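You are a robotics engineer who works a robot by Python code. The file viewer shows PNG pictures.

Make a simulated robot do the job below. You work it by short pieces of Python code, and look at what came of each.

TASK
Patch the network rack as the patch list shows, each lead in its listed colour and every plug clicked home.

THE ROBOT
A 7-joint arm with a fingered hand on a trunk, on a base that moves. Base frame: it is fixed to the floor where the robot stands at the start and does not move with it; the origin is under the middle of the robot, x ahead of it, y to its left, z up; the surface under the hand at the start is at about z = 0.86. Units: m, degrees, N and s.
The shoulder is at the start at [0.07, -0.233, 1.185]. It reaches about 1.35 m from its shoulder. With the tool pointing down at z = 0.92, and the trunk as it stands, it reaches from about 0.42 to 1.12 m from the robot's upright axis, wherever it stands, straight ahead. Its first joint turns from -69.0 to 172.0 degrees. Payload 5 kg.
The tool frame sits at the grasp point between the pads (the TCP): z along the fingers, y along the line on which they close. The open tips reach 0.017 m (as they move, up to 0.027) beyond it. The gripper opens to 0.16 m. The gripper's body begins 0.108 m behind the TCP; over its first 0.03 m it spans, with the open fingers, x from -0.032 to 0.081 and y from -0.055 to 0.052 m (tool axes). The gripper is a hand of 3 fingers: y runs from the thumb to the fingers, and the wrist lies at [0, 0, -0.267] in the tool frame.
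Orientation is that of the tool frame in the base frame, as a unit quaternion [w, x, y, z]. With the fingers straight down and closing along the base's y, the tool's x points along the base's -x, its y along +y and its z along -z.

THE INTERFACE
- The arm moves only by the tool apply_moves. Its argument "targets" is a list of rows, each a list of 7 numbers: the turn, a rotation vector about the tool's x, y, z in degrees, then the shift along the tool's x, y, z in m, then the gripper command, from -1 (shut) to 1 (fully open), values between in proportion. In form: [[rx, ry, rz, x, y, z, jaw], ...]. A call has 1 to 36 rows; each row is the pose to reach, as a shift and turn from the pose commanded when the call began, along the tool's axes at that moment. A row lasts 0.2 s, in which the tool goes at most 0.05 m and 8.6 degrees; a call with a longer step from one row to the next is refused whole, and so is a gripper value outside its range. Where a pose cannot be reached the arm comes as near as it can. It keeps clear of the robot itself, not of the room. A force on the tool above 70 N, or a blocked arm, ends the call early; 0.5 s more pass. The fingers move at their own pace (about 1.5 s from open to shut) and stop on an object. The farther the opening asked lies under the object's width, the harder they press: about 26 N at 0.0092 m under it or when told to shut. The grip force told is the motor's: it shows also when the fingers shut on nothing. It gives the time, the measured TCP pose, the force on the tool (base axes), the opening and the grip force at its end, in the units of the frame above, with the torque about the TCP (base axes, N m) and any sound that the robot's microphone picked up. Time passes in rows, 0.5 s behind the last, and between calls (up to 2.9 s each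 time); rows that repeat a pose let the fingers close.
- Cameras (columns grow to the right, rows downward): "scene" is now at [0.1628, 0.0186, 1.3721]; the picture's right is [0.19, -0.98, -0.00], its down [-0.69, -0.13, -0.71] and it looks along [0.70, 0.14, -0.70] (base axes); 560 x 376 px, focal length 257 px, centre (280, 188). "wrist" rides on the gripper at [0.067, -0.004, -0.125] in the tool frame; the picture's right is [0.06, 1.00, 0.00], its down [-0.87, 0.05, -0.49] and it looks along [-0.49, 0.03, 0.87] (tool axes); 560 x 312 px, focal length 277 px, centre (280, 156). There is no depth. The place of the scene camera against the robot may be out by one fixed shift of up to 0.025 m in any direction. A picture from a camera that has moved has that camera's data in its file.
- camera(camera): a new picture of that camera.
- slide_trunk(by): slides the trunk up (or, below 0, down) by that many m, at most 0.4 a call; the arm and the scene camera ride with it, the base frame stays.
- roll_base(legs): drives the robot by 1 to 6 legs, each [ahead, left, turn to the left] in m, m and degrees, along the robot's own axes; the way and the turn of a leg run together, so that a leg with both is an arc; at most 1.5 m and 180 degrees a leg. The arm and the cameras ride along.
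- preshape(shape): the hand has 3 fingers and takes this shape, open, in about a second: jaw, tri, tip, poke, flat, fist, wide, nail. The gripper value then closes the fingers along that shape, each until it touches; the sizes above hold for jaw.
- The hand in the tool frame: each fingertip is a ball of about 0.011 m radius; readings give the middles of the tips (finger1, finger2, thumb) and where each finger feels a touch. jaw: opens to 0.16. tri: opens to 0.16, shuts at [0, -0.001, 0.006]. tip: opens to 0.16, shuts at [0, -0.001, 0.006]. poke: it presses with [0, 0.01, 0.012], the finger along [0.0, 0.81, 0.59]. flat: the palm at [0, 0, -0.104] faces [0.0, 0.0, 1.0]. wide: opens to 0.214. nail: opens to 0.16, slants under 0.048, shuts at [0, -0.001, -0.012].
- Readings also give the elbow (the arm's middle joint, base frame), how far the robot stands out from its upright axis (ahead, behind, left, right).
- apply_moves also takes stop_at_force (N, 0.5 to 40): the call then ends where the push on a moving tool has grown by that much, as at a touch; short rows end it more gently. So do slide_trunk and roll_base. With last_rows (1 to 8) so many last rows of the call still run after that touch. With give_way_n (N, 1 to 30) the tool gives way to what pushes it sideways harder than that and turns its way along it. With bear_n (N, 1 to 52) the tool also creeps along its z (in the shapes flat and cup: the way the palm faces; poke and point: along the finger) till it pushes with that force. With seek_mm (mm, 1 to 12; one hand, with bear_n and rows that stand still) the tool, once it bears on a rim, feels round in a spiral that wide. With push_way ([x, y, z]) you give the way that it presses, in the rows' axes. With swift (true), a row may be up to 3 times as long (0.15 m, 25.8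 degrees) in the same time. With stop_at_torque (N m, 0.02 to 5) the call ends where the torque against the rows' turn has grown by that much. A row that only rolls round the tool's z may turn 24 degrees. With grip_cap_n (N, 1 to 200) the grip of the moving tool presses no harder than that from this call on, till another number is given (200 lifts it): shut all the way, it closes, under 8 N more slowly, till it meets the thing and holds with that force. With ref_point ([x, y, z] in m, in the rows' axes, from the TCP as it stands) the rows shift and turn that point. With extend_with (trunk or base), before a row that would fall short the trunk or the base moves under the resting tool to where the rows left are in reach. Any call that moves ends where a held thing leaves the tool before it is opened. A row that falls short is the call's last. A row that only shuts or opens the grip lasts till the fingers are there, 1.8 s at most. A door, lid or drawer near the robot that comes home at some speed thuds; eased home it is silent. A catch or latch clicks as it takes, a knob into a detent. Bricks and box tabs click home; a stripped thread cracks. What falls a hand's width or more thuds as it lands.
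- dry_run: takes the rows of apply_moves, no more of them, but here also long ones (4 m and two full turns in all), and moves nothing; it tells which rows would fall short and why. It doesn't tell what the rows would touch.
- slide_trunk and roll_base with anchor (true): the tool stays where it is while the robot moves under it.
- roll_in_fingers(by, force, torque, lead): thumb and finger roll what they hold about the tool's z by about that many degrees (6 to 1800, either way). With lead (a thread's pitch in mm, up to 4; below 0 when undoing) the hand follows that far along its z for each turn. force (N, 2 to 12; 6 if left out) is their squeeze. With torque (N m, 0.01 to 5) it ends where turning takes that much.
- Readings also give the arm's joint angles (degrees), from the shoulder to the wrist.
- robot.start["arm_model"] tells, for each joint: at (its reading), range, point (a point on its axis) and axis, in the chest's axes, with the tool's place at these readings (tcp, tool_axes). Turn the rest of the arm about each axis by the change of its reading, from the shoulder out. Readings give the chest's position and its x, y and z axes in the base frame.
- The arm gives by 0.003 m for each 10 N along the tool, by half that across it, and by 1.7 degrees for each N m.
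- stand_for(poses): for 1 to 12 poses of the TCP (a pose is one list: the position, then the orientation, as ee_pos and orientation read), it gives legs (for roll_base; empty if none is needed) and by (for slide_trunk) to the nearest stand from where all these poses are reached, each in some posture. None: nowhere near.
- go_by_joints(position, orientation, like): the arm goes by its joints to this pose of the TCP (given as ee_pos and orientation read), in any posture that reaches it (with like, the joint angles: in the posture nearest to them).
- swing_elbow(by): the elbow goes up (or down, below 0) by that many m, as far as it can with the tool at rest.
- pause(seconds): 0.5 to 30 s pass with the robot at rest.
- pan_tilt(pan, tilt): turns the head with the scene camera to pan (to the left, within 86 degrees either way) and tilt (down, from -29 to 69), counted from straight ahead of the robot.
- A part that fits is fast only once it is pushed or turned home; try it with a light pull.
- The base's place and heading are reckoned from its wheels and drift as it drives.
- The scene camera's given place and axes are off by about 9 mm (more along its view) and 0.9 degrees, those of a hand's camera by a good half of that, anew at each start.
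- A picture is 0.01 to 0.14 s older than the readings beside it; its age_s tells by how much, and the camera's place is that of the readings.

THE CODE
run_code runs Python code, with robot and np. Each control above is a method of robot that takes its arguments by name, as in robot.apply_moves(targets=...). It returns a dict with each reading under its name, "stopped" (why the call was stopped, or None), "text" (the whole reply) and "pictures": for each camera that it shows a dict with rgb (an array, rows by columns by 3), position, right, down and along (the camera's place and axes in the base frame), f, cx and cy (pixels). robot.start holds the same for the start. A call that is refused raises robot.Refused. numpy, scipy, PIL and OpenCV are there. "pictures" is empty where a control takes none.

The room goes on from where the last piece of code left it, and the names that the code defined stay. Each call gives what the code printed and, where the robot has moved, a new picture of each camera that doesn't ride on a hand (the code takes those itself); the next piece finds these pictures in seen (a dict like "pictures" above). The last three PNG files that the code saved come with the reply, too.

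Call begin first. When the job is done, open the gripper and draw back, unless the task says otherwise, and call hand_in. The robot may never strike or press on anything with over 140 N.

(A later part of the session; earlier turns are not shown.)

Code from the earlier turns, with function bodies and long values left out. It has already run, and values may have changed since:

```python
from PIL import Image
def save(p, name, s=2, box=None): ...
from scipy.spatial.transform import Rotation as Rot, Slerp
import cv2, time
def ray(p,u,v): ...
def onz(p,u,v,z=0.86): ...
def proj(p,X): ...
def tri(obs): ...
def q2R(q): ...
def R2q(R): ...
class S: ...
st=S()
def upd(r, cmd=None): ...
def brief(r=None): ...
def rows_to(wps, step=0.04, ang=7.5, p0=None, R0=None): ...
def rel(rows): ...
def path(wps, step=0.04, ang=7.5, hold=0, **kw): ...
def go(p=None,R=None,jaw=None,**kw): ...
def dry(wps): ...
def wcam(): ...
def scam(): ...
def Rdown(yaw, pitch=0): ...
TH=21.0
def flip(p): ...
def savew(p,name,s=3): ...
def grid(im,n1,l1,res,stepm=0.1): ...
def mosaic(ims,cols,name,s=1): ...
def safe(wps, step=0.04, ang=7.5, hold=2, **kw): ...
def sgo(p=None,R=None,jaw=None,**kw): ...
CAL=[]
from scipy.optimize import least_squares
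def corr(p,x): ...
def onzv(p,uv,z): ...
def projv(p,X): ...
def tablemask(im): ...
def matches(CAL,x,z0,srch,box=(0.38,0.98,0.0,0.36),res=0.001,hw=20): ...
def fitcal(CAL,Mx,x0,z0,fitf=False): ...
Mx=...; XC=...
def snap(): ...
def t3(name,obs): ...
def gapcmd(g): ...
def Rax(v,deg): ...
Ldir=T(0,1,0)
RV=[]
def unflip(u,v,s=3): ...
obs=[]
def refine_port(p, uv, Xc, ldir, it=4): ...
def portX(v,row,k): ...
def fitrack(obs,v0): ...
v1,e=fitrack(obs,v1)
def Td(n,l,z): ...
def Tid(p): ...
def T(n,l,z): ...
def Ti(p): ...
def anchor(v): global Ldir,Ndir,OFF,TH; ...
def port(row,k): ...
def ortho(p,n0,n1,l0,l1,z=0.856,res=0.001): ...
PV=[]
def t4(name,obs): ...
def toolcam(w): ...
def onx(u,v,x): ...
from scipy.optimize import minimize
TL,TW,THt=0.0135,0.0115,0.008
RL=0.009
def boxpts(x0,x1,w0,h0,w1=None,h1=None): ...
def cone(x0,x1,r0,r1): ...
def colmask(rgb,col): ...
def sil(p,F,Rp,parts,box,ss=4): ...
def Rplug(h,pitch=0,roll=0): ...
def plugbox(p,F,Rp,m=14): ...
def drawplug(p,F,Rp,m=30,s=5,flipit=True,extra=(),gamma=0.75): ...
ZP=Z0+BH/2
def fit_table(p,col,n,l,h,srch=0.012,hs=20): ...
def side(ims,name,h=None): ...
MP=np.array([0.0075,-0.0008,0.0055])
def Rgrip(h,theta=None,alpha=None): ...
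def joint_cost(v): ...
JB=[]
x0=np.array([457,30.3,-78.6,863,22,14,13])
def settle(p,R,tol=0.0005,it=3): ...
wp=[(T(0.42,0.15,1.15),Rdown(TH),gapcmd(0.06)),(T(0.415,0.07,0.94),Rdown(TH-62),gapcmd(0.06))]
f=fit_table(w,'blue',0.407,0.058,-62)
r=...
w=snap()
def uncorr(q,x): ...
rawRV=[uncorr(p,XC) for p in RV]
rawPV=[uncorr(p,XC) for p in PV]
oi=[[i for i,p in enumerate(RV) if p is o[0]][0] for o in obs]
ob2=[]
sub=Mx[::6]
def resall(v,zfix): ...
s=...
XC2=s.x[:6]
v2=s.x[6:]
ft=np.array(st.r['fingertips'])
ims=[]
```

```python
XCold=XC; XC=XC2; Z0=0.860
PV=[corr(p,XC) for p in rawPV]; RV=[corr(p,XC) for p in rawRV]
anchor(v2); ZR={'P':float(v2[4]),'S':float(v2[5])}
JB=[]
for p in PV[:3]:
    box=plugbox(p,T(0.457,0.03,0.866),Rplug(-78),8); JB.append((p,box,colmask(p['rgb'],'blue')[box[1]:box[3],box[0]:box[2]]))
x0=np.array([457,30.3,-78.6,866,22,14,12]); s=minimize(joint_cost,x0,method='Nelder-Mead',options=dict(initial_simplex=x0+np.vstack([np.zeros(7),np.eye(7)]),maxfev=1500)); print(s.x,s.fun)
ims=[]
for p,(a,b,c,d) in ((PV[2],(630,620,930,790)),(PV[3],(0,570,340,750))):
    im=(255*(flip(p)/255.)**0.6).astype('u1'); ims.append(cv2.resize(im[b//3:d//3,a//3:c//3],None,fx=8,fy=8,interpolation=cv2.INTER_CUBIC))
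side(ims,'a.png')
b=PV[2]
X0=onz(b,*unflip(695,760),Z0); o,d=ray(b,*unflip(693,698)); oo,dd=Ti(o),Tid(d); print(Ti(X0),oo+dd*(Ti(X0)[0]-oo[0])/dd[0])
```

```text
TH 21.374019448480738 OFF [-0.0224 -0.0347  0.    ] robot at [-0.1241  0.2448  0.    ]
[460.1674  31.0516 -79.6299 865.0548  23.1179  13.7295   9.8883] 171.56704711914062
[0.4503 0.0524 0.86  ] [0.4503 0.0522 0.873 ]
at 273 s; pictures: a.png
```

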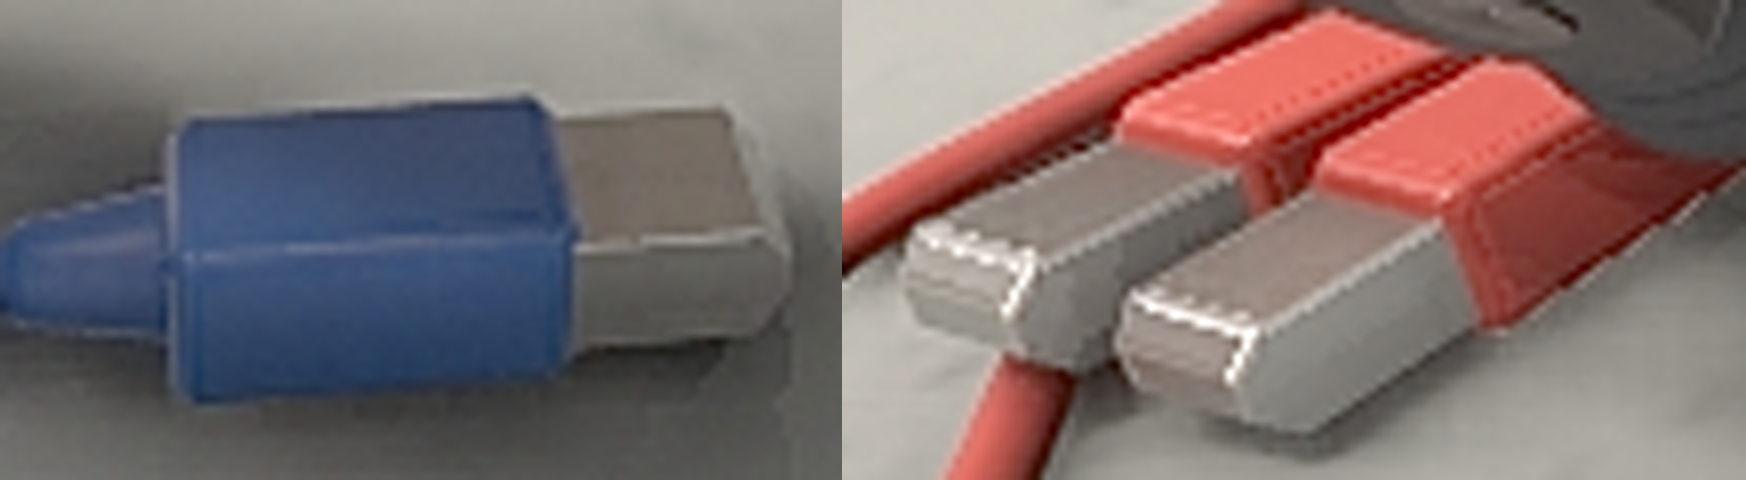

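```python
BL,BW,BH=0.023,0.0137,0.012; THt=0.0085; ZP=Z0+BH/2
M_BOOT=boxpts(-BL,0,BW,BH); M_TIP=boxpts(0,TL,TW,THt); M_REL=cone(-BL,-BL-RL,0.004,0.003); M_CAB=cone(-BL-RL,-BL-RL-0.008,0.0024,0.0024)
def adir(h): return Td(np.cos(np.radians(h)),np.sin(np.radians(h)),0)
def bigw(w,s=1.5,g=0.75): return cv2.resize((255*(flip(w)/255.)**g).astype('u1'),None,fx=s,fy=s,interpolation=cv2.INTER_CUBIC)
def touchdown(maxd=0.008,fmin=1.5):
    for k in range(int(maxd/0.001)):
        r=go(st.p-[0,0,0.001],hold=2)
        if r['mean force'][2]>fmin or r['stopped']: return True
    return False
sgo(T(0.418,0.055,0.915),Rdown(TH-75),jaw=gapcmd(0.03)); settle(T(0.418,0.055,0.915),Rdown(TH-75))
w=snap(); f=fit_table(w,'blue',0.418,0.043,-75); print(f)
Mid=T(f[0],f[1],0.8815)-adir(f[2])*BL/2
go(Mid+[0,0,0.004],Rdown(TH+f[2]),hold=1); print(settle(Mid,Rdown(TH+f[2])))
w1=snap(); f1=fit_table(w1,'blue',*f[:3],srch=0.003,hs=0); print(f1)
print(touchdown(0.005)); brief()
r=go(jaw=-1,hold=3,grip_cap_n=12); brief(); print(r['fingertips'])
w2=snap()
r=go(st.p+[0,0,0.04],step=0.008,hold=2); brief()
w3=snap()
mosaic([bigw(x,1.3) for x in (w,w1,w2,w3)],2,'a.png')
```

```text
(np.float64(0.417010765905882), np.float64(0.043898711417764774), np.float64(-75.31296880188113), np.float64(0.9536020755767822))
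[-0.0017 -0.0015  0.001 ]
(np.float64(0.4164012086105638), np.float64(0.043738748872464574), np.float64(-74.77447338410963), np.float64(0.9329485297203064))
True
t 285.5 p [0.3425, 0.1643, 0.8779] F [0.2, -0.6, 3.9] M [-0.09, 0.09, 0.0] gap 0.0321 gf 0.1 J [103.3, 41.4, -120.3, 132.8, -67.4, -6.9, 162.8] stop None ['mean force: [-0.03, -0.49, 2.87]', 'touch: [-, -, [-0.0032, -0.0302, 0.0167]]', "joints allow a turn about the tool's z of: [10.0, -330.0]", 'stops so far: 1']
t 286.8 p [0.3421, 0.1652, 0.8796] F [-0.8, -0.6, 5.3] M [-0.08, 0.04, 0.02] gap 0.0095 gf 4.4 J [103.4, 41.4, -120.3, 132.8, -67.5, -6.7, 162.8] stop None ['mean force: [-0.67, -0.49, 4.43]', 'touch: [[0.0118, 0.0075, 0.0068], [-0.0144, 0.0081, 0.0079], [-0.0022, -0.0171, 0.0161]]', "joints allow a turn about the tool's z of: [10.0, -330.0]", 'stops so far: 1']
[[0.0146, 0.0156, 0.0068], [-0.0149, 0.015, 0.0072], [-0.0003, -0.0181, 0.0048]]
t 288.4 p [0.342, 0.1667, 0.9186] F [0.5, 0.1, -0.5] M [-0.03, 0.0, -0.02] gap 0.0093 gf 12.0 J [106.2, 41.6, -118.8, 133.9, -69.1, -3.1, 164.1] stop None ['mean force: [-0.04, -0.15, 0.2]', 'touch: [[0.0118, 0.008, 0.0068], [-0.0126, 0.0077, 0.0067], [-0.0002, -0.0067, 0.0059]]', "joints allow a turn about the tool's z of: [10.0, -330.0]", 'stops so far: 1']
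at 288 s; pictures: scene, a.png
```

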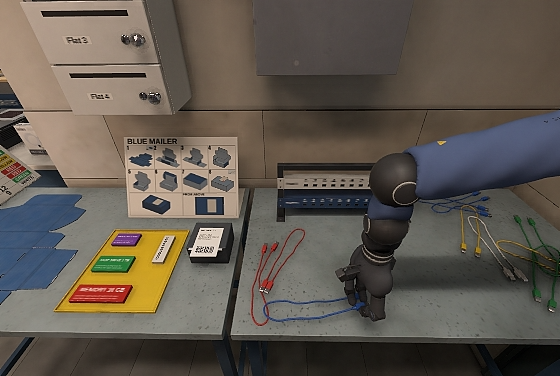

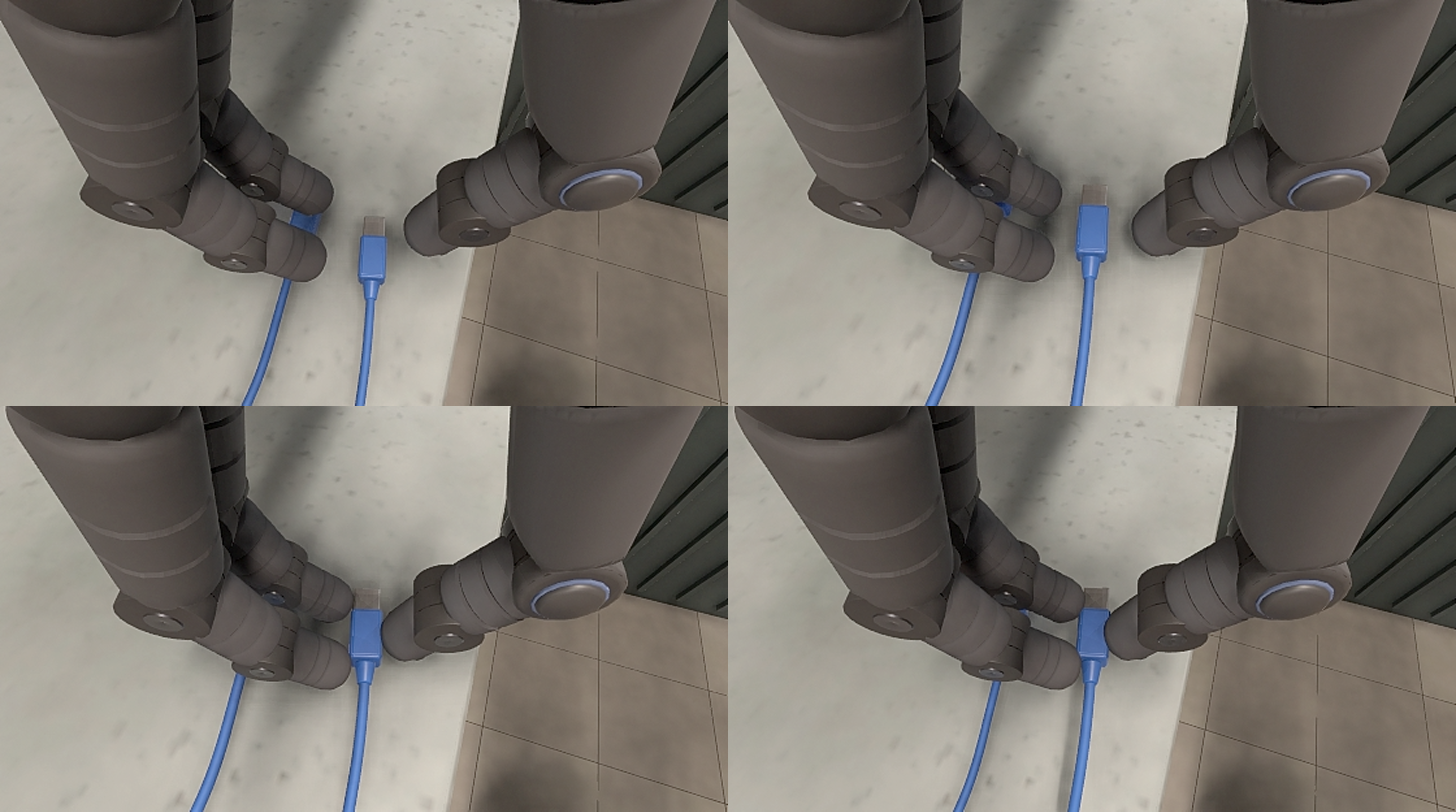

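```python
safe([(T(0.45,0.0,0.95),Rdown(TH-55),-1),(T(0.55,-0.04,0.95),Rdown(TH-10),-1),(T(0.62,-0.04,0.90),Rdown(TH),-1)],step=0.02,ang=6)
w0=snap()
go(T(0.62,-0.04,0.883),hold=1); print(touchdown(0.008)); brief()
go(jaw=gapcmd(0.03),hold=3); w1=snap()
go(st.p+[0,0,0.05],hold=1); w2=snap()
f=fit_table(w2,'blue',0.631,-0.04,0); print(f)
mosaic([bigw(x,1) for x in (w0,w1,w2)],3,'a.png')
r=upd(robot.pan_tilt(pan=-12,tilt=48))
```

```text
True
t 294.5 p [0.571, 0.1529, 0.8904] F [-0.9, -0.6, 19.5] M [-0.02, 0.14, -0.03] gap 0.0102 gf 12.4 J [106.5, 42.0, -124.7, 105.4, -64.3, 5.6, 60.9] stop None ['mean force: [-0.74, -0.68, 19.22]', 'touch: [[0.0139, 0.0087, 0.0102], [-0.0131, 0.0071, 0.0063], [-0.0003, -0.0072, 0.0052]]', "joints allow a turn about the tool's z of: [110.0, -230.0]", 'stops so far: 1']
(np.float64(0.6361282883768564), np.float64(-0.039544748403979), np.float64(-4.8995643395803565), np.float64(0.9997269511222839))
at 299 s; pictures: scene, a.png
```

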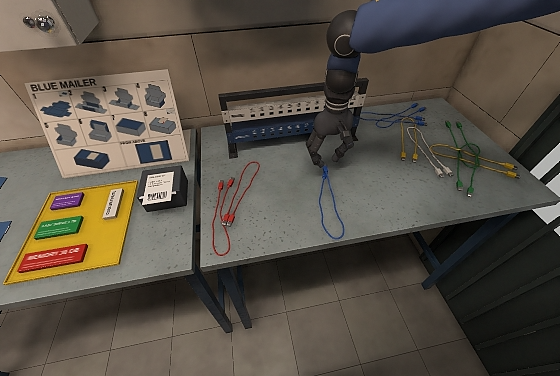

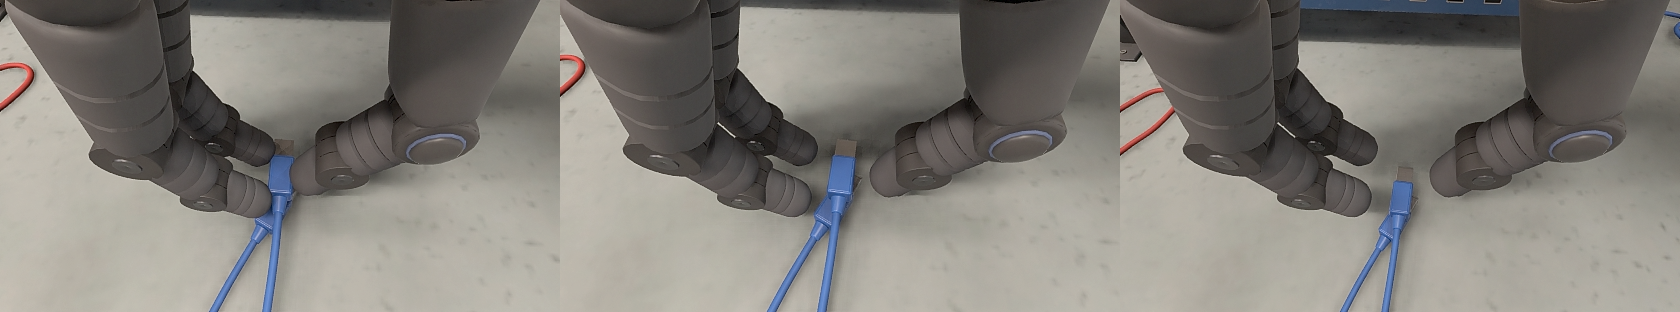

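```python
sgo(T(0.62,-0.04,0.94),Rdown(TH,0),jaw=gapcmd(0.10)); wa=snap()
sgo(T(0.62,-0.03,0.93),Rdown(TH+70,25)); wb=snap()
sgo(T(0.55,-0.03,1.05),Rdown(TH+70,-10),jaw=1); wc=snap()
mosaic([bigw(x,1.4) for x in (wa,wb,wc)],2,'a.png')
```

```text
at 305 s; pictures: scene, a.png
```

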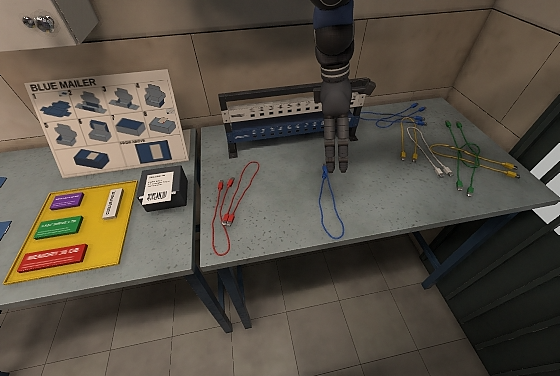

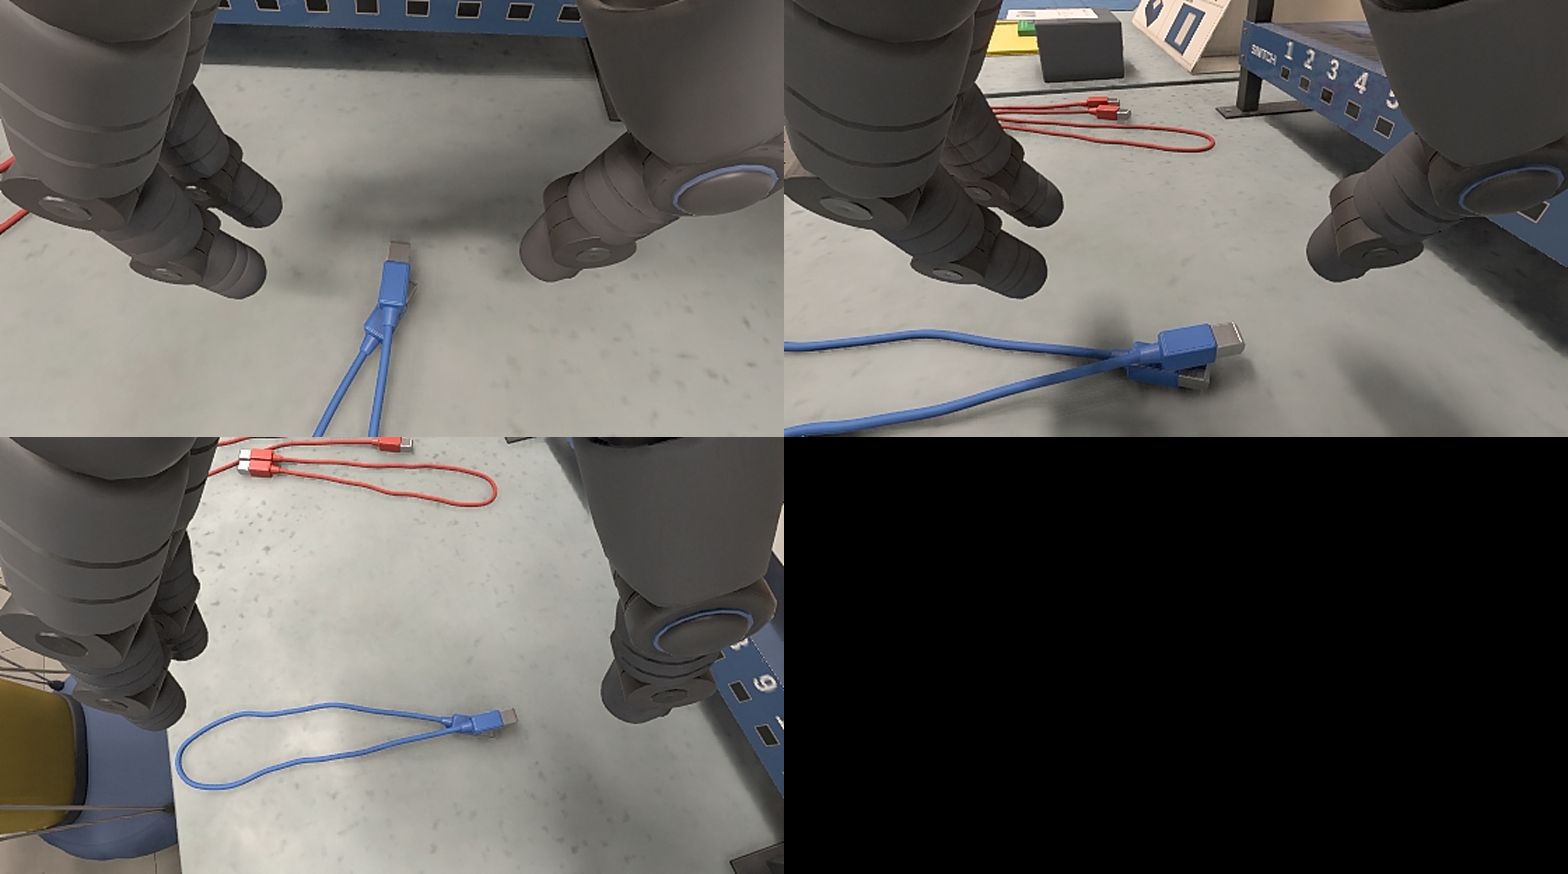

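```python
def fit_free(ps,col,x0,free=(0,1,2,3,4,5),occl=True,steps=(1.5,1.5,1.5,4,4,6),prior=None):
    # x0: n,l,z (mm), heading,pitch,roll (deg)
    x0=np.array(x0,float); J=[]
    for p in ps:
        box=plugbox(p,T(*x0[:3]/1000),Rplug(*x0[3:]),14); u0,v0,u1,v1=box
        J.append((p,box,colmask(p['rgb'],col)[v0:v1,u0:u1]))
    parts=[(M_TIP,0),(M_CAB,255),(M_REL,255),(M_BOOT,255)]
    def full(v):
        x=x0.copy(); x[list(free)]=v; return x
    def cost(v):
        x=full(v); c=0
        for p,box,mm in J: c-=((2*mm-1)*sil(p,T(*x[:3]/1000),Rplug(*x[3:]),parts,box)).sum()
        return c
    v=x0[list(free)]
    s=minimize(cost,v,method='Nelder-Mead',options=dict(initial_simplex=v+np.vstack([np.zeros(len(v)),np.diag(np.array(steps)[list(free)])]),xatol=0.05,fatol=0.05,maxfev=600))
    return full(s.x)
X,e=tri([(wa,*unflip(397,262,1.4)),(wb,*unflip(1212-784,334,1.4))]); print(Ti(X),e)
sgo(T(0.62,-0.04,0.94),Rdown(TH-5),jaw=gapcmd(0.035))
F=Ti(X); Mid=T(F[0],F[1],0.890)-adir(-5)*BL/2
go(Mid+[0,0,0.01],hold=1); print(settle(Mid,Rdown(TH-5))); w0=snap()
r=go(jaw=-1,hold=4,grip_cap_n=12); brief(); w1=snap()
ims=[]
sgo(T(0.62,-0.04,0.93),step=0.02); sgo(T(0.58,-0.04,0.93),Rdown(TH-75),step=0.02,ang=4)
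r=upd(robot.pan_tilt(pan=-15,tilt=42))
for z in (0.93,1.01,1.15):
    sgo(T(0.58,-0.04,z),step=0.02,hold=4); p=scam(); ims.append(cv2.resize(p['rgb'][60:290,130:400],None,fx=2,fy=2,interpolation=cv2.INTER_CUBIC))
side(ims,'a.png'); mosaic([bigw(x,1) for x in (w0,w1,snap())],3,'b.png')
```

```text
[ 0.6334 -0.0402  0.8844] [array([-0. , -0.7]), array([-0.7,  0.4])]
[ 0.001  -0.0006 -0.0011]
t 314.3 p [0.5719, 0.1549, 0.8888] F [-0.3, 0.2, 0.4] M [0.01, -0.02, -0.01] gap 0.0105 gf 12.3 J [105.8, 42.3, -123.4, 105.6, -65.3, 4.7, 66.2] stop None ['mean force: [-0.1, 0.28, 0.18]', 'touch: [[0.0131, 0.0088, 0.0052], [-0.0122, 0.0074, 0.0066], [0.0005, -0.0061, 0.0047]]', "joints allow a turn about the tool's z of: [110.0, -240.0]", 'stops so far: 1']
at 327 s; pictures: scene, a.png, b.png
```

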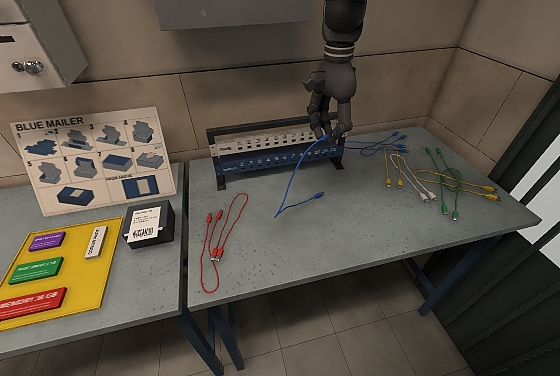

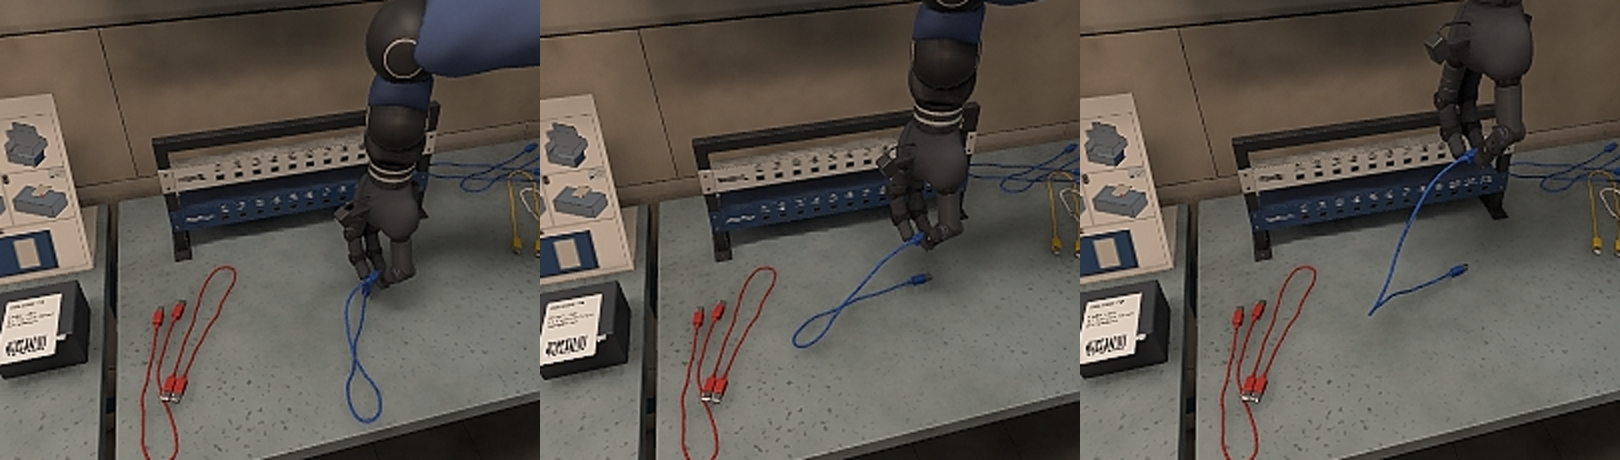

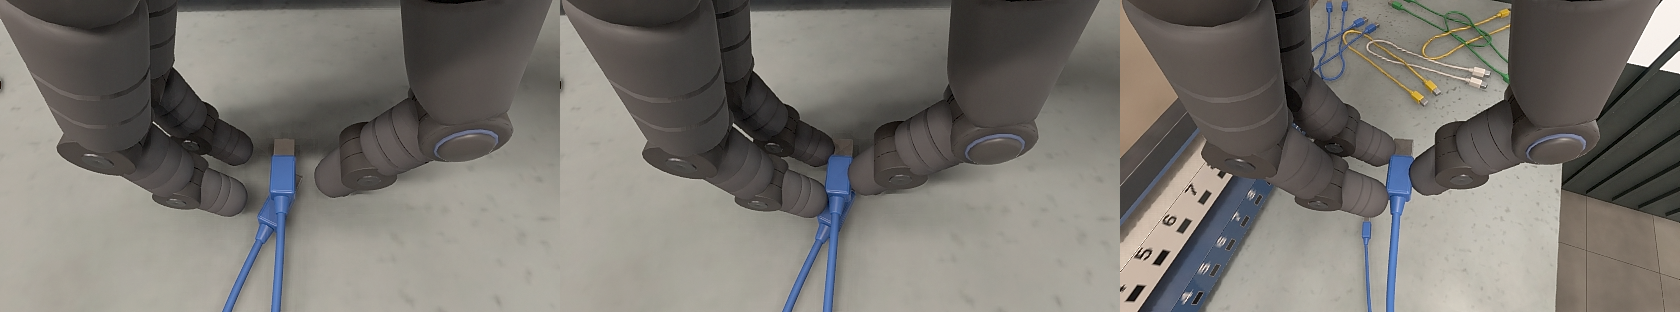

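```python
ims=[]
def sview(box=(130,60,400,290),s=2): 
    p=scam(); return cv2.resize(p['rgb'][box[1]:box[3],box[0]:box[2]],None,fx=s,fy=s,interpolation=cv2.INTER_CUBIC)
sgo(T(0.62,-0.15,1.12),Rdown(TH),step=0.02,ang=4); sgo(T(0.66,-0.15,0.93),step=0.02); ims.append(sview())
sgo(T(0.66,0.0,0.93),step=0.01); ims.append(sview())
sgo(T(0.66,0.1,0.93),step=0.01); ims.append(sview())
side(ims,'a.png'); w=snap(); Image.fromarray(bigw(w)).save('b.png'); brief()
```

```text
t 342.4 p [0.5555, 0.3005, 0.9297] F [-0.6, 0.7, -0.5] M [0.02, 0.01, -0.02] gap 0.0117 gf 12.1 J [105.6, 29.5, -118.1, 99.9, -67.8, 9.9, 69.1] stop None ['mean force: [0.2, 0.08, 0.06]', 'touch: [[0.0128, 0.0073, 0.0051], [-0.0114, 0.0066, 0.0061], [0.0001, -0.0066, 0.0049]]', "joints allow a turn about the tool's z of: [100.0, -250.0]", 'stops so far: 1']
at 342 s; pictures: scene, a.png, b.png
```

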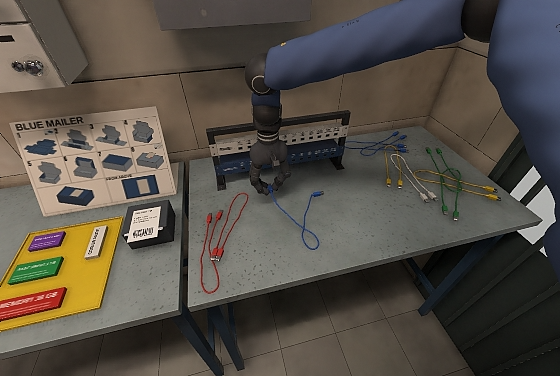

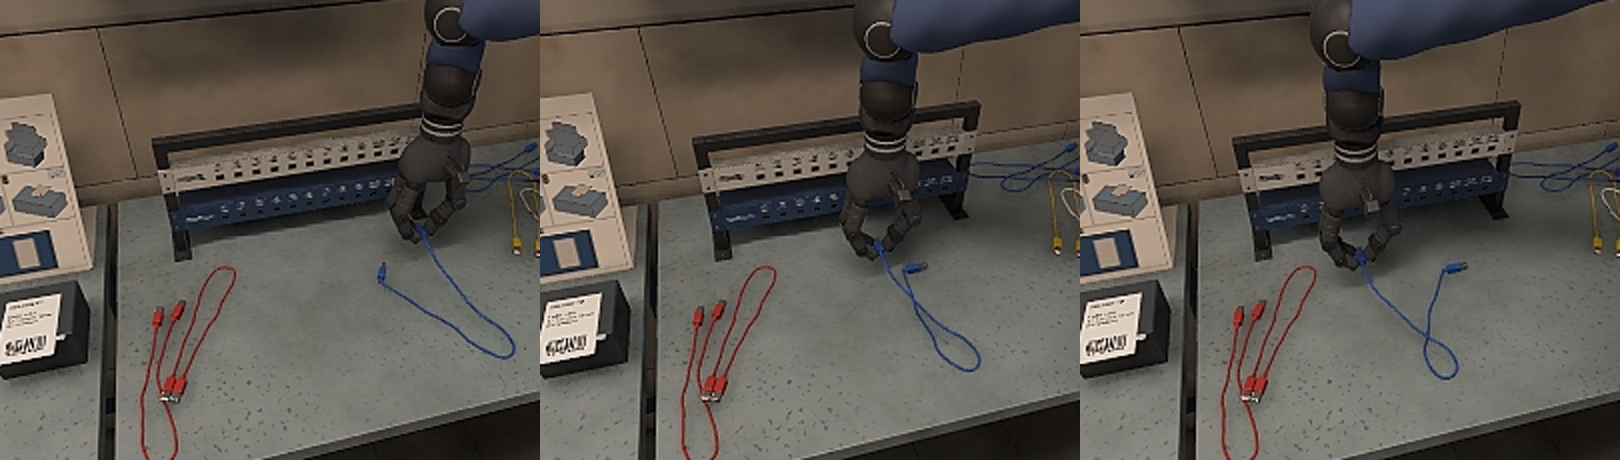

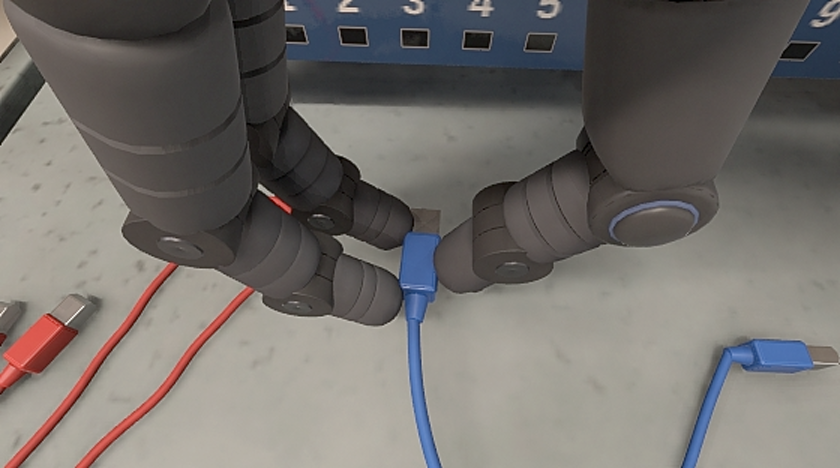

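```python
def lower(z_stop,z_min,fmin=1.5):
    # go to z_stop with a force watch, then feel down
    r=go([*st.p[:2],z_stop],step=0.003,stop_at_force=4,hold=1)
    if r['stopped']: return True
    return touchdown(z_stop-z_min,fmin)
sgo(T(0.645,0.08,0.897),step=0.02); print(lower(0.883,0.874)); brief()
go(jaw=gapcmd(0.03),hold=3); go(st.p+[0,0,0.04],hold=1); w=snap()
f=fit_table(w,'blue',0.657,0.08,0); print(f)
def pinch_pose(f,s,h=0.012,theta=None,alpha=None,dl=0):
    R=Rgrip(f[2],theta,alpha); M=T(f[0],f[1],Z0+h)-adir(f[2])*s+adir(f[2]+90)*dl
    return M-R.apply(MP),R
p,R=pinch_pose(f,0.024)
wp=[(p+[0,0,0.04],R,gapcmd(0.022))]; print(dry(wp)); safe(wp); 
go(p+[0,0,0.016],hold=1); print(settle(p+[0,0,0.016],R)); w1=snap(); brief()
f1=fit_table(w1,'blue',*f[:3],srch=0.003,hs=0); print(f1)
print([Ti(st.pm+st.Rm.apply(x)) for x in st.r['fingertips']])
side([bigw(w),bigw(w1)],'a.png'); Image.fromarray(drawplug(w1,T(f1[0],f1[1],ZP),Rplug(f1[2]))).save('b.png')
```

```text
True
t 349.5 p [0.5504, 0.2745, 0.8798] F [-0.6, -0.6, 3.3] M [-0.08, -0.01, 0.0] gap 0.0109 gf 11.9 J [102.1, 31.3, -119.7, 100.8, -65.3, 5.8, 68.2] stop None ['mean force: [-0.16, 0.02, 2.42]', 'touch: [[0.0125, 0.0093, 0.0056], [-0.0117, 0.0082, 0.0058], [-0.0015, -0.0076, 0.0071]]', "joints allow a turn about the tool's z of: [110.0, -250.0]", 'stops so far: 1']
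(np.float64(0.6599104703789287), np.float64(0.08392288981794965), np.float64(22.585748182640707), np.float64(0.9362953305244446))
every row is in reach
fingertips at the last pose, as now bent (base frame): [[0.53, 0.289, 0.916], [0.552, 0.293, 0.936], [0.56, 0.246, 0.908]]
[ 0.0001  0.0001 -0.0004]
t 357.5 p [0.5465, 0.2656, 0.8965] F [0.8, -0.6, -0.5] M [-0.02, -0.01, 0.02] gap 0.0233 gf 0.1 J [87.4, 56.1, -117.8, 125.1, -14.3, -44.4, 41.9] stop None ['mean force: [-0.19, -0.01, -0.46]', "joints allow a turn about the tool's z of: [130.0, -220.0]", 'stops so far: 1']
(np.float64(0.6588704041780061), np.float64(0.08432911088096973), np.float64(20.76398934103726), np.float64(0.8670134544372559))
[array([0.6319, 0.0977, 0.8893]), array([0.6527, 0.0911, 0.9104]), array([0.6436, 0.0524, 0.8857])]
at 357 s; pictures: scene, a.png, b.png
```

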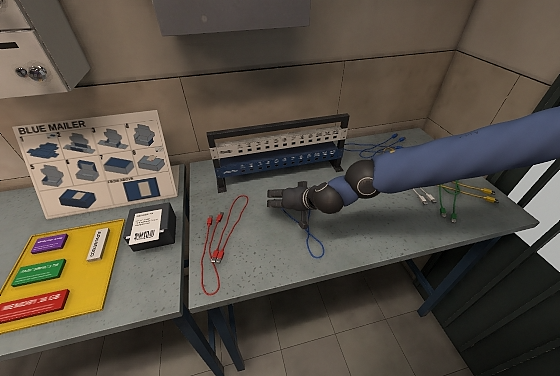

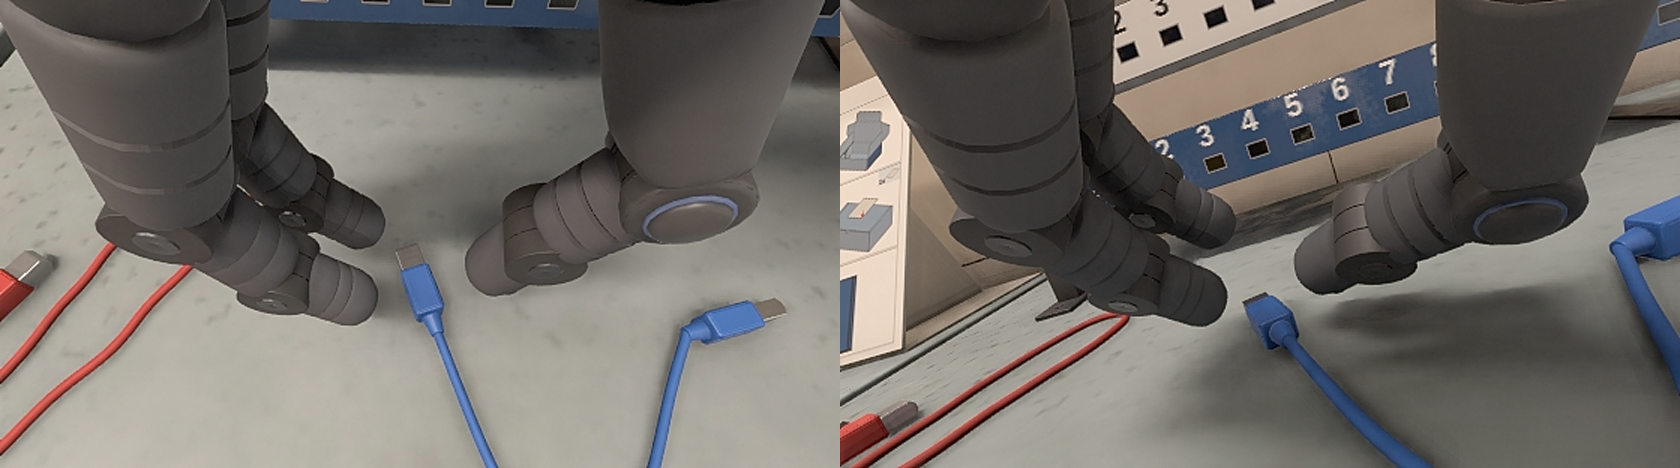

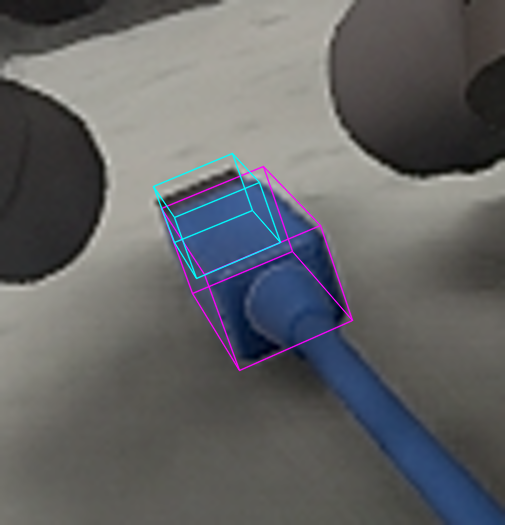

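```python
def tips(): return np.array([Ti(st.pm+st.Rm.apply(x)) for x in st.r['fingertips']])
print(lower(p[2]+0.005,p[2]-0.003)); brief(); print(tips()); w0=snap()
r=go(jaw=-1,hold=5,grip_cap_n=10); brief(); print(tips(),r['fingertips']); w1=snap()
r=go(st.p+[0,0,0.02],step=0.005,hold=3); brief(); print(r['fingertips']); w2=snap()
def crop(w,s=4,box=(200,110,360,260)): 
    return cv2.resize((255*(flip(w)[box[1]:box[3],box[0]:box[2]]/255.)**0.65).astype('u1'),None,fx=s,fy=s,interpolation=cv2.INTER_CUBIC)
side([crop(x,3.5) for x in (w0,w1,w2)],'a.png')
```

```text
True
t 359.9 p [0.5465, 0.264, 0.8843] F [-0.3, -0.6, 3.9] M [-0.06, -0.09, -0.01] gap 0.0213 gf 0.1 J [87.1, 55.7, -119.0, 124.5, -12.2, -44.6, 40.6] stop None ['mean force: [0.08, -1.36, 3.79]', 'touch: [-, -, [0.006, -0.0253, 0.0185]]', "joints allow a turn about the tool's z of: [140.0, -220.0]", 'stops so far: 1']
[[0.6315 0.0962 0.877 ]
 [0.6521 0.0896 0.8982]
 [0.6431 0.0519 0.8725]]
STOPPED: stopped in row 6: the held thing left the tool; the commanded pose is now the measured one
t 362.5 p [0.5465, 0.2636, 0.8862] F [0.0, -0.1, -0.2] M [0.0, -0.01, 0.02] gap 0.0 gf 6.2 J [87.0, 55.7, -119.0, 124.5, -12.1, -44.4, 40.6] stop stopped in row 6: the held thing left the tool; the commanded pose is now the measured one ['mean force: [-0.04, -0.23, 0.68]', "joints allow a turn about the tool's z of: [140.0, -220.0]", 'stops so far: 1', 'stopped in row 6: the held thing left the tool; the commanded pose is now the measured one']
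[[0.6311 0.0806 0.8746]
 [0.652  0.0744 0.896 ]
 [0.6412 0.0641 0.8824]] [[0.0152, 0.0058, 0.0052], [-0.0153, 0.0063, 0.0045], [-0.0007, -0.0074, 0.0025]]
t 364.1 p [0.5467, 0.2649, 0.9049] F [0.2, 0.4, 0.1] M [-0.01, 0.01, -0.01] gap 0.0 gf 9.7 J [88.6, 56.3, -117.8, 125.7, -15.6, -44.2, 43.1] stop None ['mean force: [-0.41, -0.14, -0.24]', "joints allow a turn about the tool's z of: [130.0, -220.0]", 'stops so far: 1']
[[0.015, 0.0051, 0.0052], [-0.0155, 0.0048, 0.0048], [-0.0001, -0.0066, 0.003]]
at 364 s; pictures: scene, a.png
```

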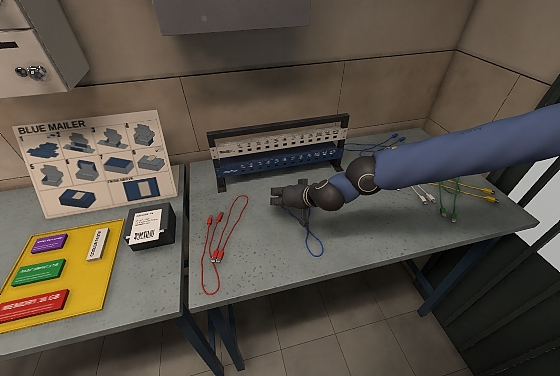

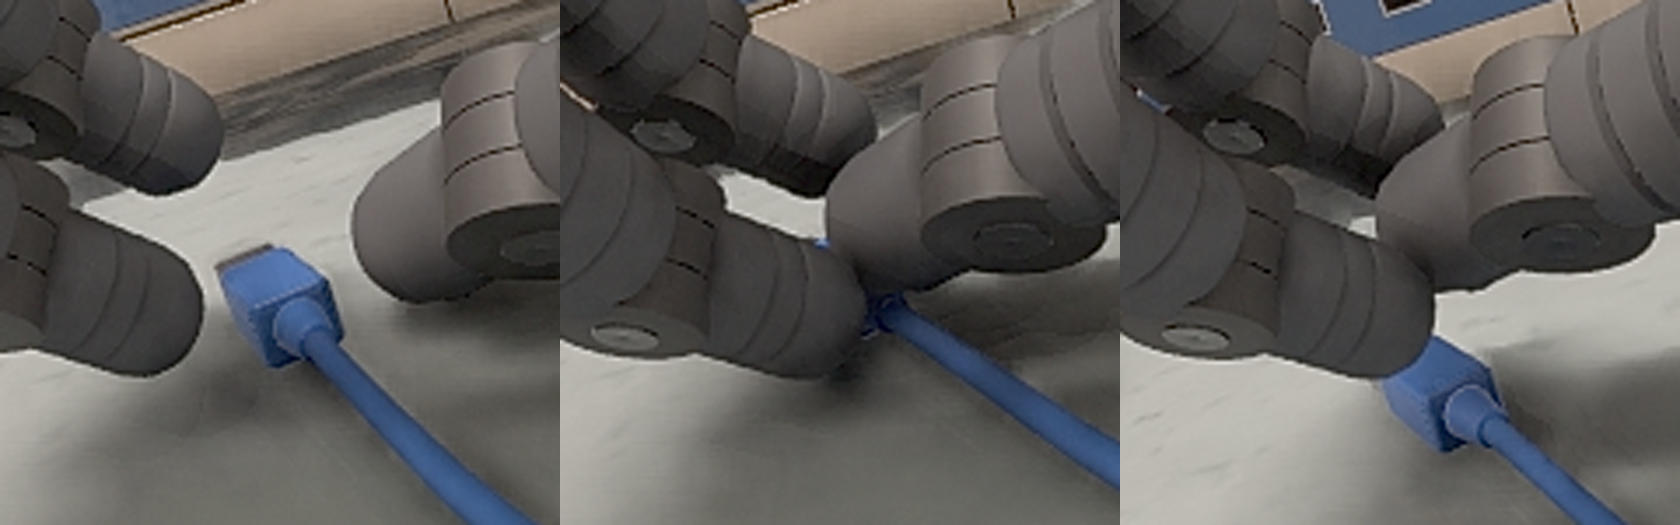

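```python
THETA=57; ALPHA=22
sgo(st.p+[0,0,0.03],Rgrip(20,30,10),jaw=gapcmd(0.04)); w=snap()
f=fit_table(w,'blue',0.662,0.088,22); print(f)
p,R=pinch_pose(f,0.018,h=0.0115)
wp=[(p+[0,0,0.03],R,gapcmd(0.018))]; print(dry(wp)); safe(wp); 
go(p+[0,0,0.016],hold=1); print(settle(p+[0,0,0.016],R)); w1=snap()
f1=fit_table(w1,'blue',*f[:3],srch=0.003,hs=0); print(f1)
print(lower(p[2]+0.004,p[2]-0.003)); brief(); print(tips()); w0=snap()
side([drawplug(w,T(f[0],f[1],ZP),Rplug(f[2])),crop(w0,3.5)],'a.png')
```

```text
(np.float64(0.6661053581753883), np.float64(0.08615727807274243), np.float64(30.34055053914287), np.float64(0.913624107837677))
every row is in reach
fingertips at the last pose, as now bent (base frame): [[0.533, 0.297, 0.904], [0.55, 0.303, 0.927], [0.579, 0.253, 0.897]]
[ 0.0008  0.0019 -0.001 ]
(np.float64(0.6686161501703498), np.float64(0.08647007743995522), np.float64(27.347520323304543), np.float64(0.9243376851081848))
True
t 374.5 p [0.5587, 0.2731, 0.8831] F [0.1, -1.6, 6.2] M [-0.04, -0.11, -0.01] gap 0.019 gf 0.0 J [81.0, 58.9, -117.3, 121.5, 2.8, -34.7, 16.5] stop None ['mean force: [0.8, -0.32, 5.18]', 'touch: [-, -, [0.0072, -0.0221, 0.018]]', "joints allow a turn about the tool's z of: [160.0, -190.0]", 'stops so far: 1']
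[[0.6416 0.0962 0.8746]
 [0.6608 0.0948 0.8983]
 [0.6621 0.0583 0.8749]]
at 375 s; pictures: scene, a.png
```

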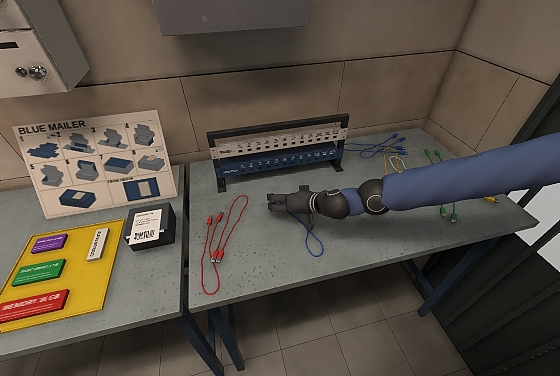

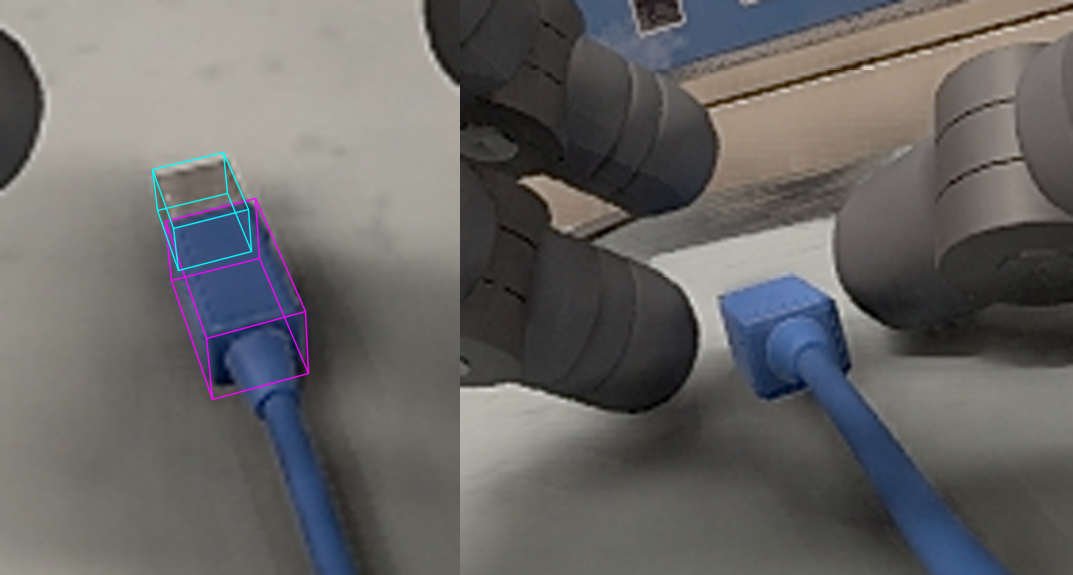

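```python
print(Ti(st.pm+st.Rm.apply(st.r['touch'][2])))
r=path([(st.p-[0,0,0.001],st.R,gapcmd(0.013)),(st.p-[0,0,0.002],st.R,-1)],hold=5,grip_cap_n=7); brief(); print(tips(),r['fingertips']); w1=snap()
r=go(st.p+[0,0,0.02],step=0.005,hold=3); brief(); print(r['fingertips']); w2=snap()
r=upd(robot.pause(seconds=5)); brief(); w3=snap()
side([crop(x,3.5) for x in (w1,w2,w3)],'a.png')
```

```text
[0.6684 0.063  0.8608]
t 376.7 p [0.5581, 0.2726, 0.8815] F [1.2, 0.1, 9.4] M [0.23, 0.09, -0.01] gap 0.0119 gf 6.9 J [81.5, 58.6, -118.2, 121.3, 3.3, -35.0, 17.2] stop None ['mean force: [1.28, 0.9, 8.85]', 'touch: [[0.0197, 0.0141, 0.0163], -, [0.0051, -0.0043, 0.0055]]', "joints allow a turn about the tool's z of: [160.0, -190.0]", 'stops so far: 1']
[[0.6423 0.0941 0.8718]
 [0.6612 0.0841 0.8944]
 [0.6588 0.0642 0.8752]] [[0.0154, 0.0175, 0.0059], [-0.0147, 0.0102, 0.0032], [0.0002, -0.0132, 0.0036]]
t 378.3 p [0.5569, 0.2723, 0.8989] F [0.1, 0.1, 0.6] M [0.0, -0.01, -0.01] gap 0.0098 gf 3.1 J [82.8, 59.2, -117.2, 122.7, 0.5, -35.7, 18.7] stop None ['mean force: [0.09, -0.23, -0.21]', 'touch: [[0.0127, 0.007, 0.0059], -, [0.0067, -0.0056, 0.0052]]', "joints allow a turn about the tool's z of: [160.0, -200.0]", 'stops so far: 1']
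[[0.0151, 0.0157, 0.0053], [-0.0152, 0.0136, 0.0048], [0.0001, -0.0146, 0.0041]]
t 383.3 p [0.5568, 0.2724, 0.8988] F [0.4, 0.5, 0.8] M [-0.02, 0.01, -0.01] gap 0.0101 gf 3.0 J [82.8, 59.2, -117.2, 122.7, 0.5, -35.7, 18.7] stop None ['mean force: [0.06, 0.09, -0.19]', 'touch: [[0.0126, 0.0072, 0.0052], -, [0.0058, -0.0064, 0.0054]]', 'stops so far: 1']
at 383 s; pictures: scene, a.png
```

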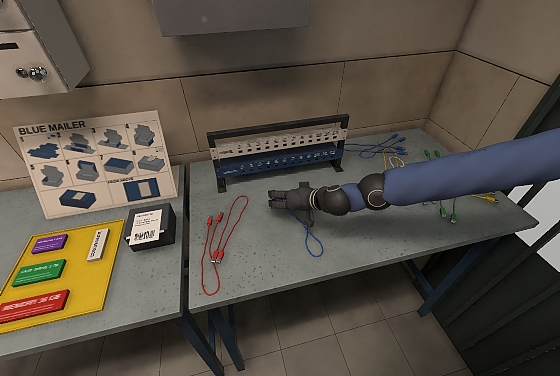

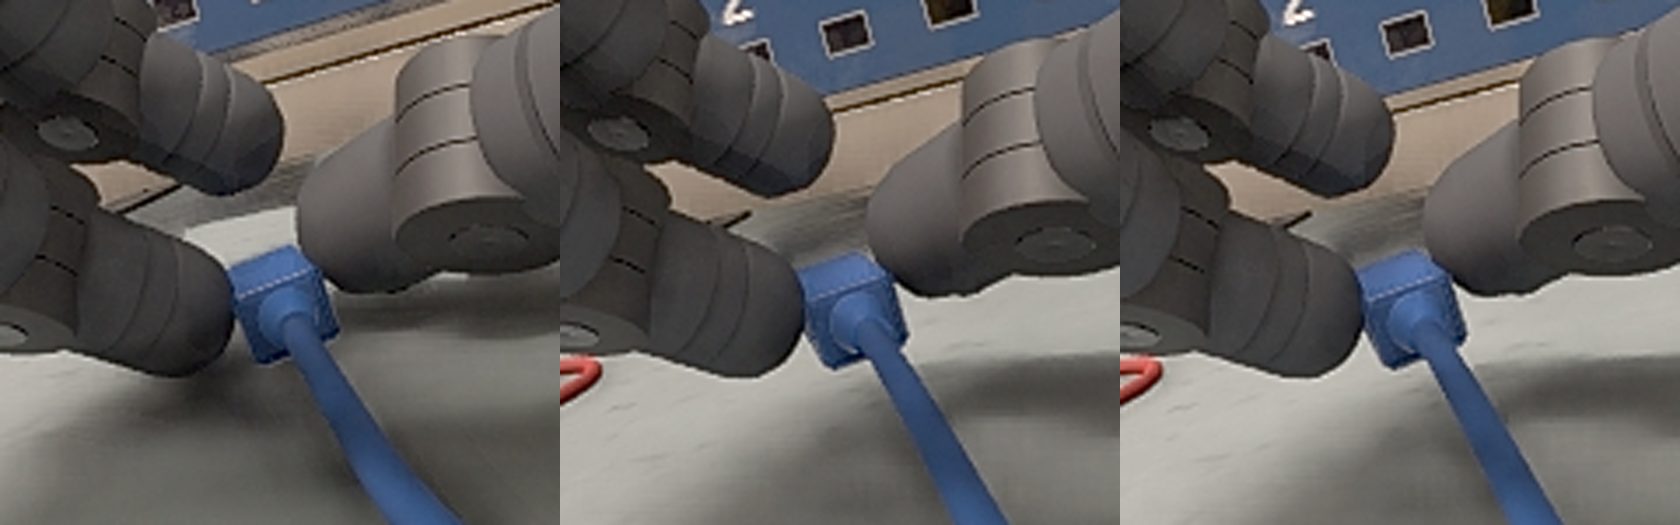

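```python
ws=[]
for cap in (10,16,200):
    r=go(jaw=-1,hold=5,grip_cap_n=cap); brief(); print(r['fingertips']); ws.append(snap())
    if r['stopped']: break
side([crop(x,3.5) for x in ws],'a.png')
```

```text
t 384.7 p [0.5568, 0.2724, 0.8988] F [0.0, 1.0, -0.2] M [0.0, 0.0, 0.02] gap 0.0093 gf 4.7 J [82.8, 59.2, -117.2, 122.7, 0.5, -35.7, 18.7] stop None ['mean force: [0.02, 0.03, 0.01]', 'touch: [[0.0123, 0.0069, 0.0063], -, [0.0052, -0.0054, 0.0049]]', "joints allow a turn about the tool's z of: [160.0, -200.0]", 'stops so far: 1']
[[0.0156, 0.0152, 0.0064], [-0.0147, 0.0119, 0.0051], [0.0004, -0.014, 0.004]]
t 386.0 p [0.5568, 0.2724, 0.8988] F [0.8, -1.0, 0.6] M [-0.03, 0.01, 0.01] gap 0.0083 gf 7.2 J [82.8, 59.2, -117.2, 122.7, 0.5, -35.7, 18.7] stop None ['mean force: [-0.14, -0.04, -0.23]', 'touch: [[0.0116, 0.0068, 0.0069], -, [0.0058, -0.0053, 0.005]]', "joints allow a turn about the tool's z of: [160.0, -200.0]", 'stops so far: 1']
[[0.0156, 0.0152, 0.0064], [-0.0149, 0.0102, 0.0044], [0.0003, -0.0131, 0.004]]
t 387.3 p [0.5568, 0.2724, 0.8988] F [-0.3, -0.5, 0.1] M [0.02, 0.02, 0.01] gap 0.0051 gf 11.5 J [82.8, 59.2, -117.2, 122.7, 0.5, -35.7, 18.7] stop None ['mean force: [-0.26, -0.01, -0.13]', 'touch: [[0.0134, 0.0078, 0.0061], -, [0.0045, -0.0037, 0.0054]]', "joints allow a turn about the tool's z of: [160.0, -200.0]", 'stops so far: 1']
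[[0.0151, 0.0147, 0.0073], [-0.0147, 0.0049, 0.0031], [0.0006, -0.0122, 0.0036]]
at 387 s; pictures: scene, a.png
```

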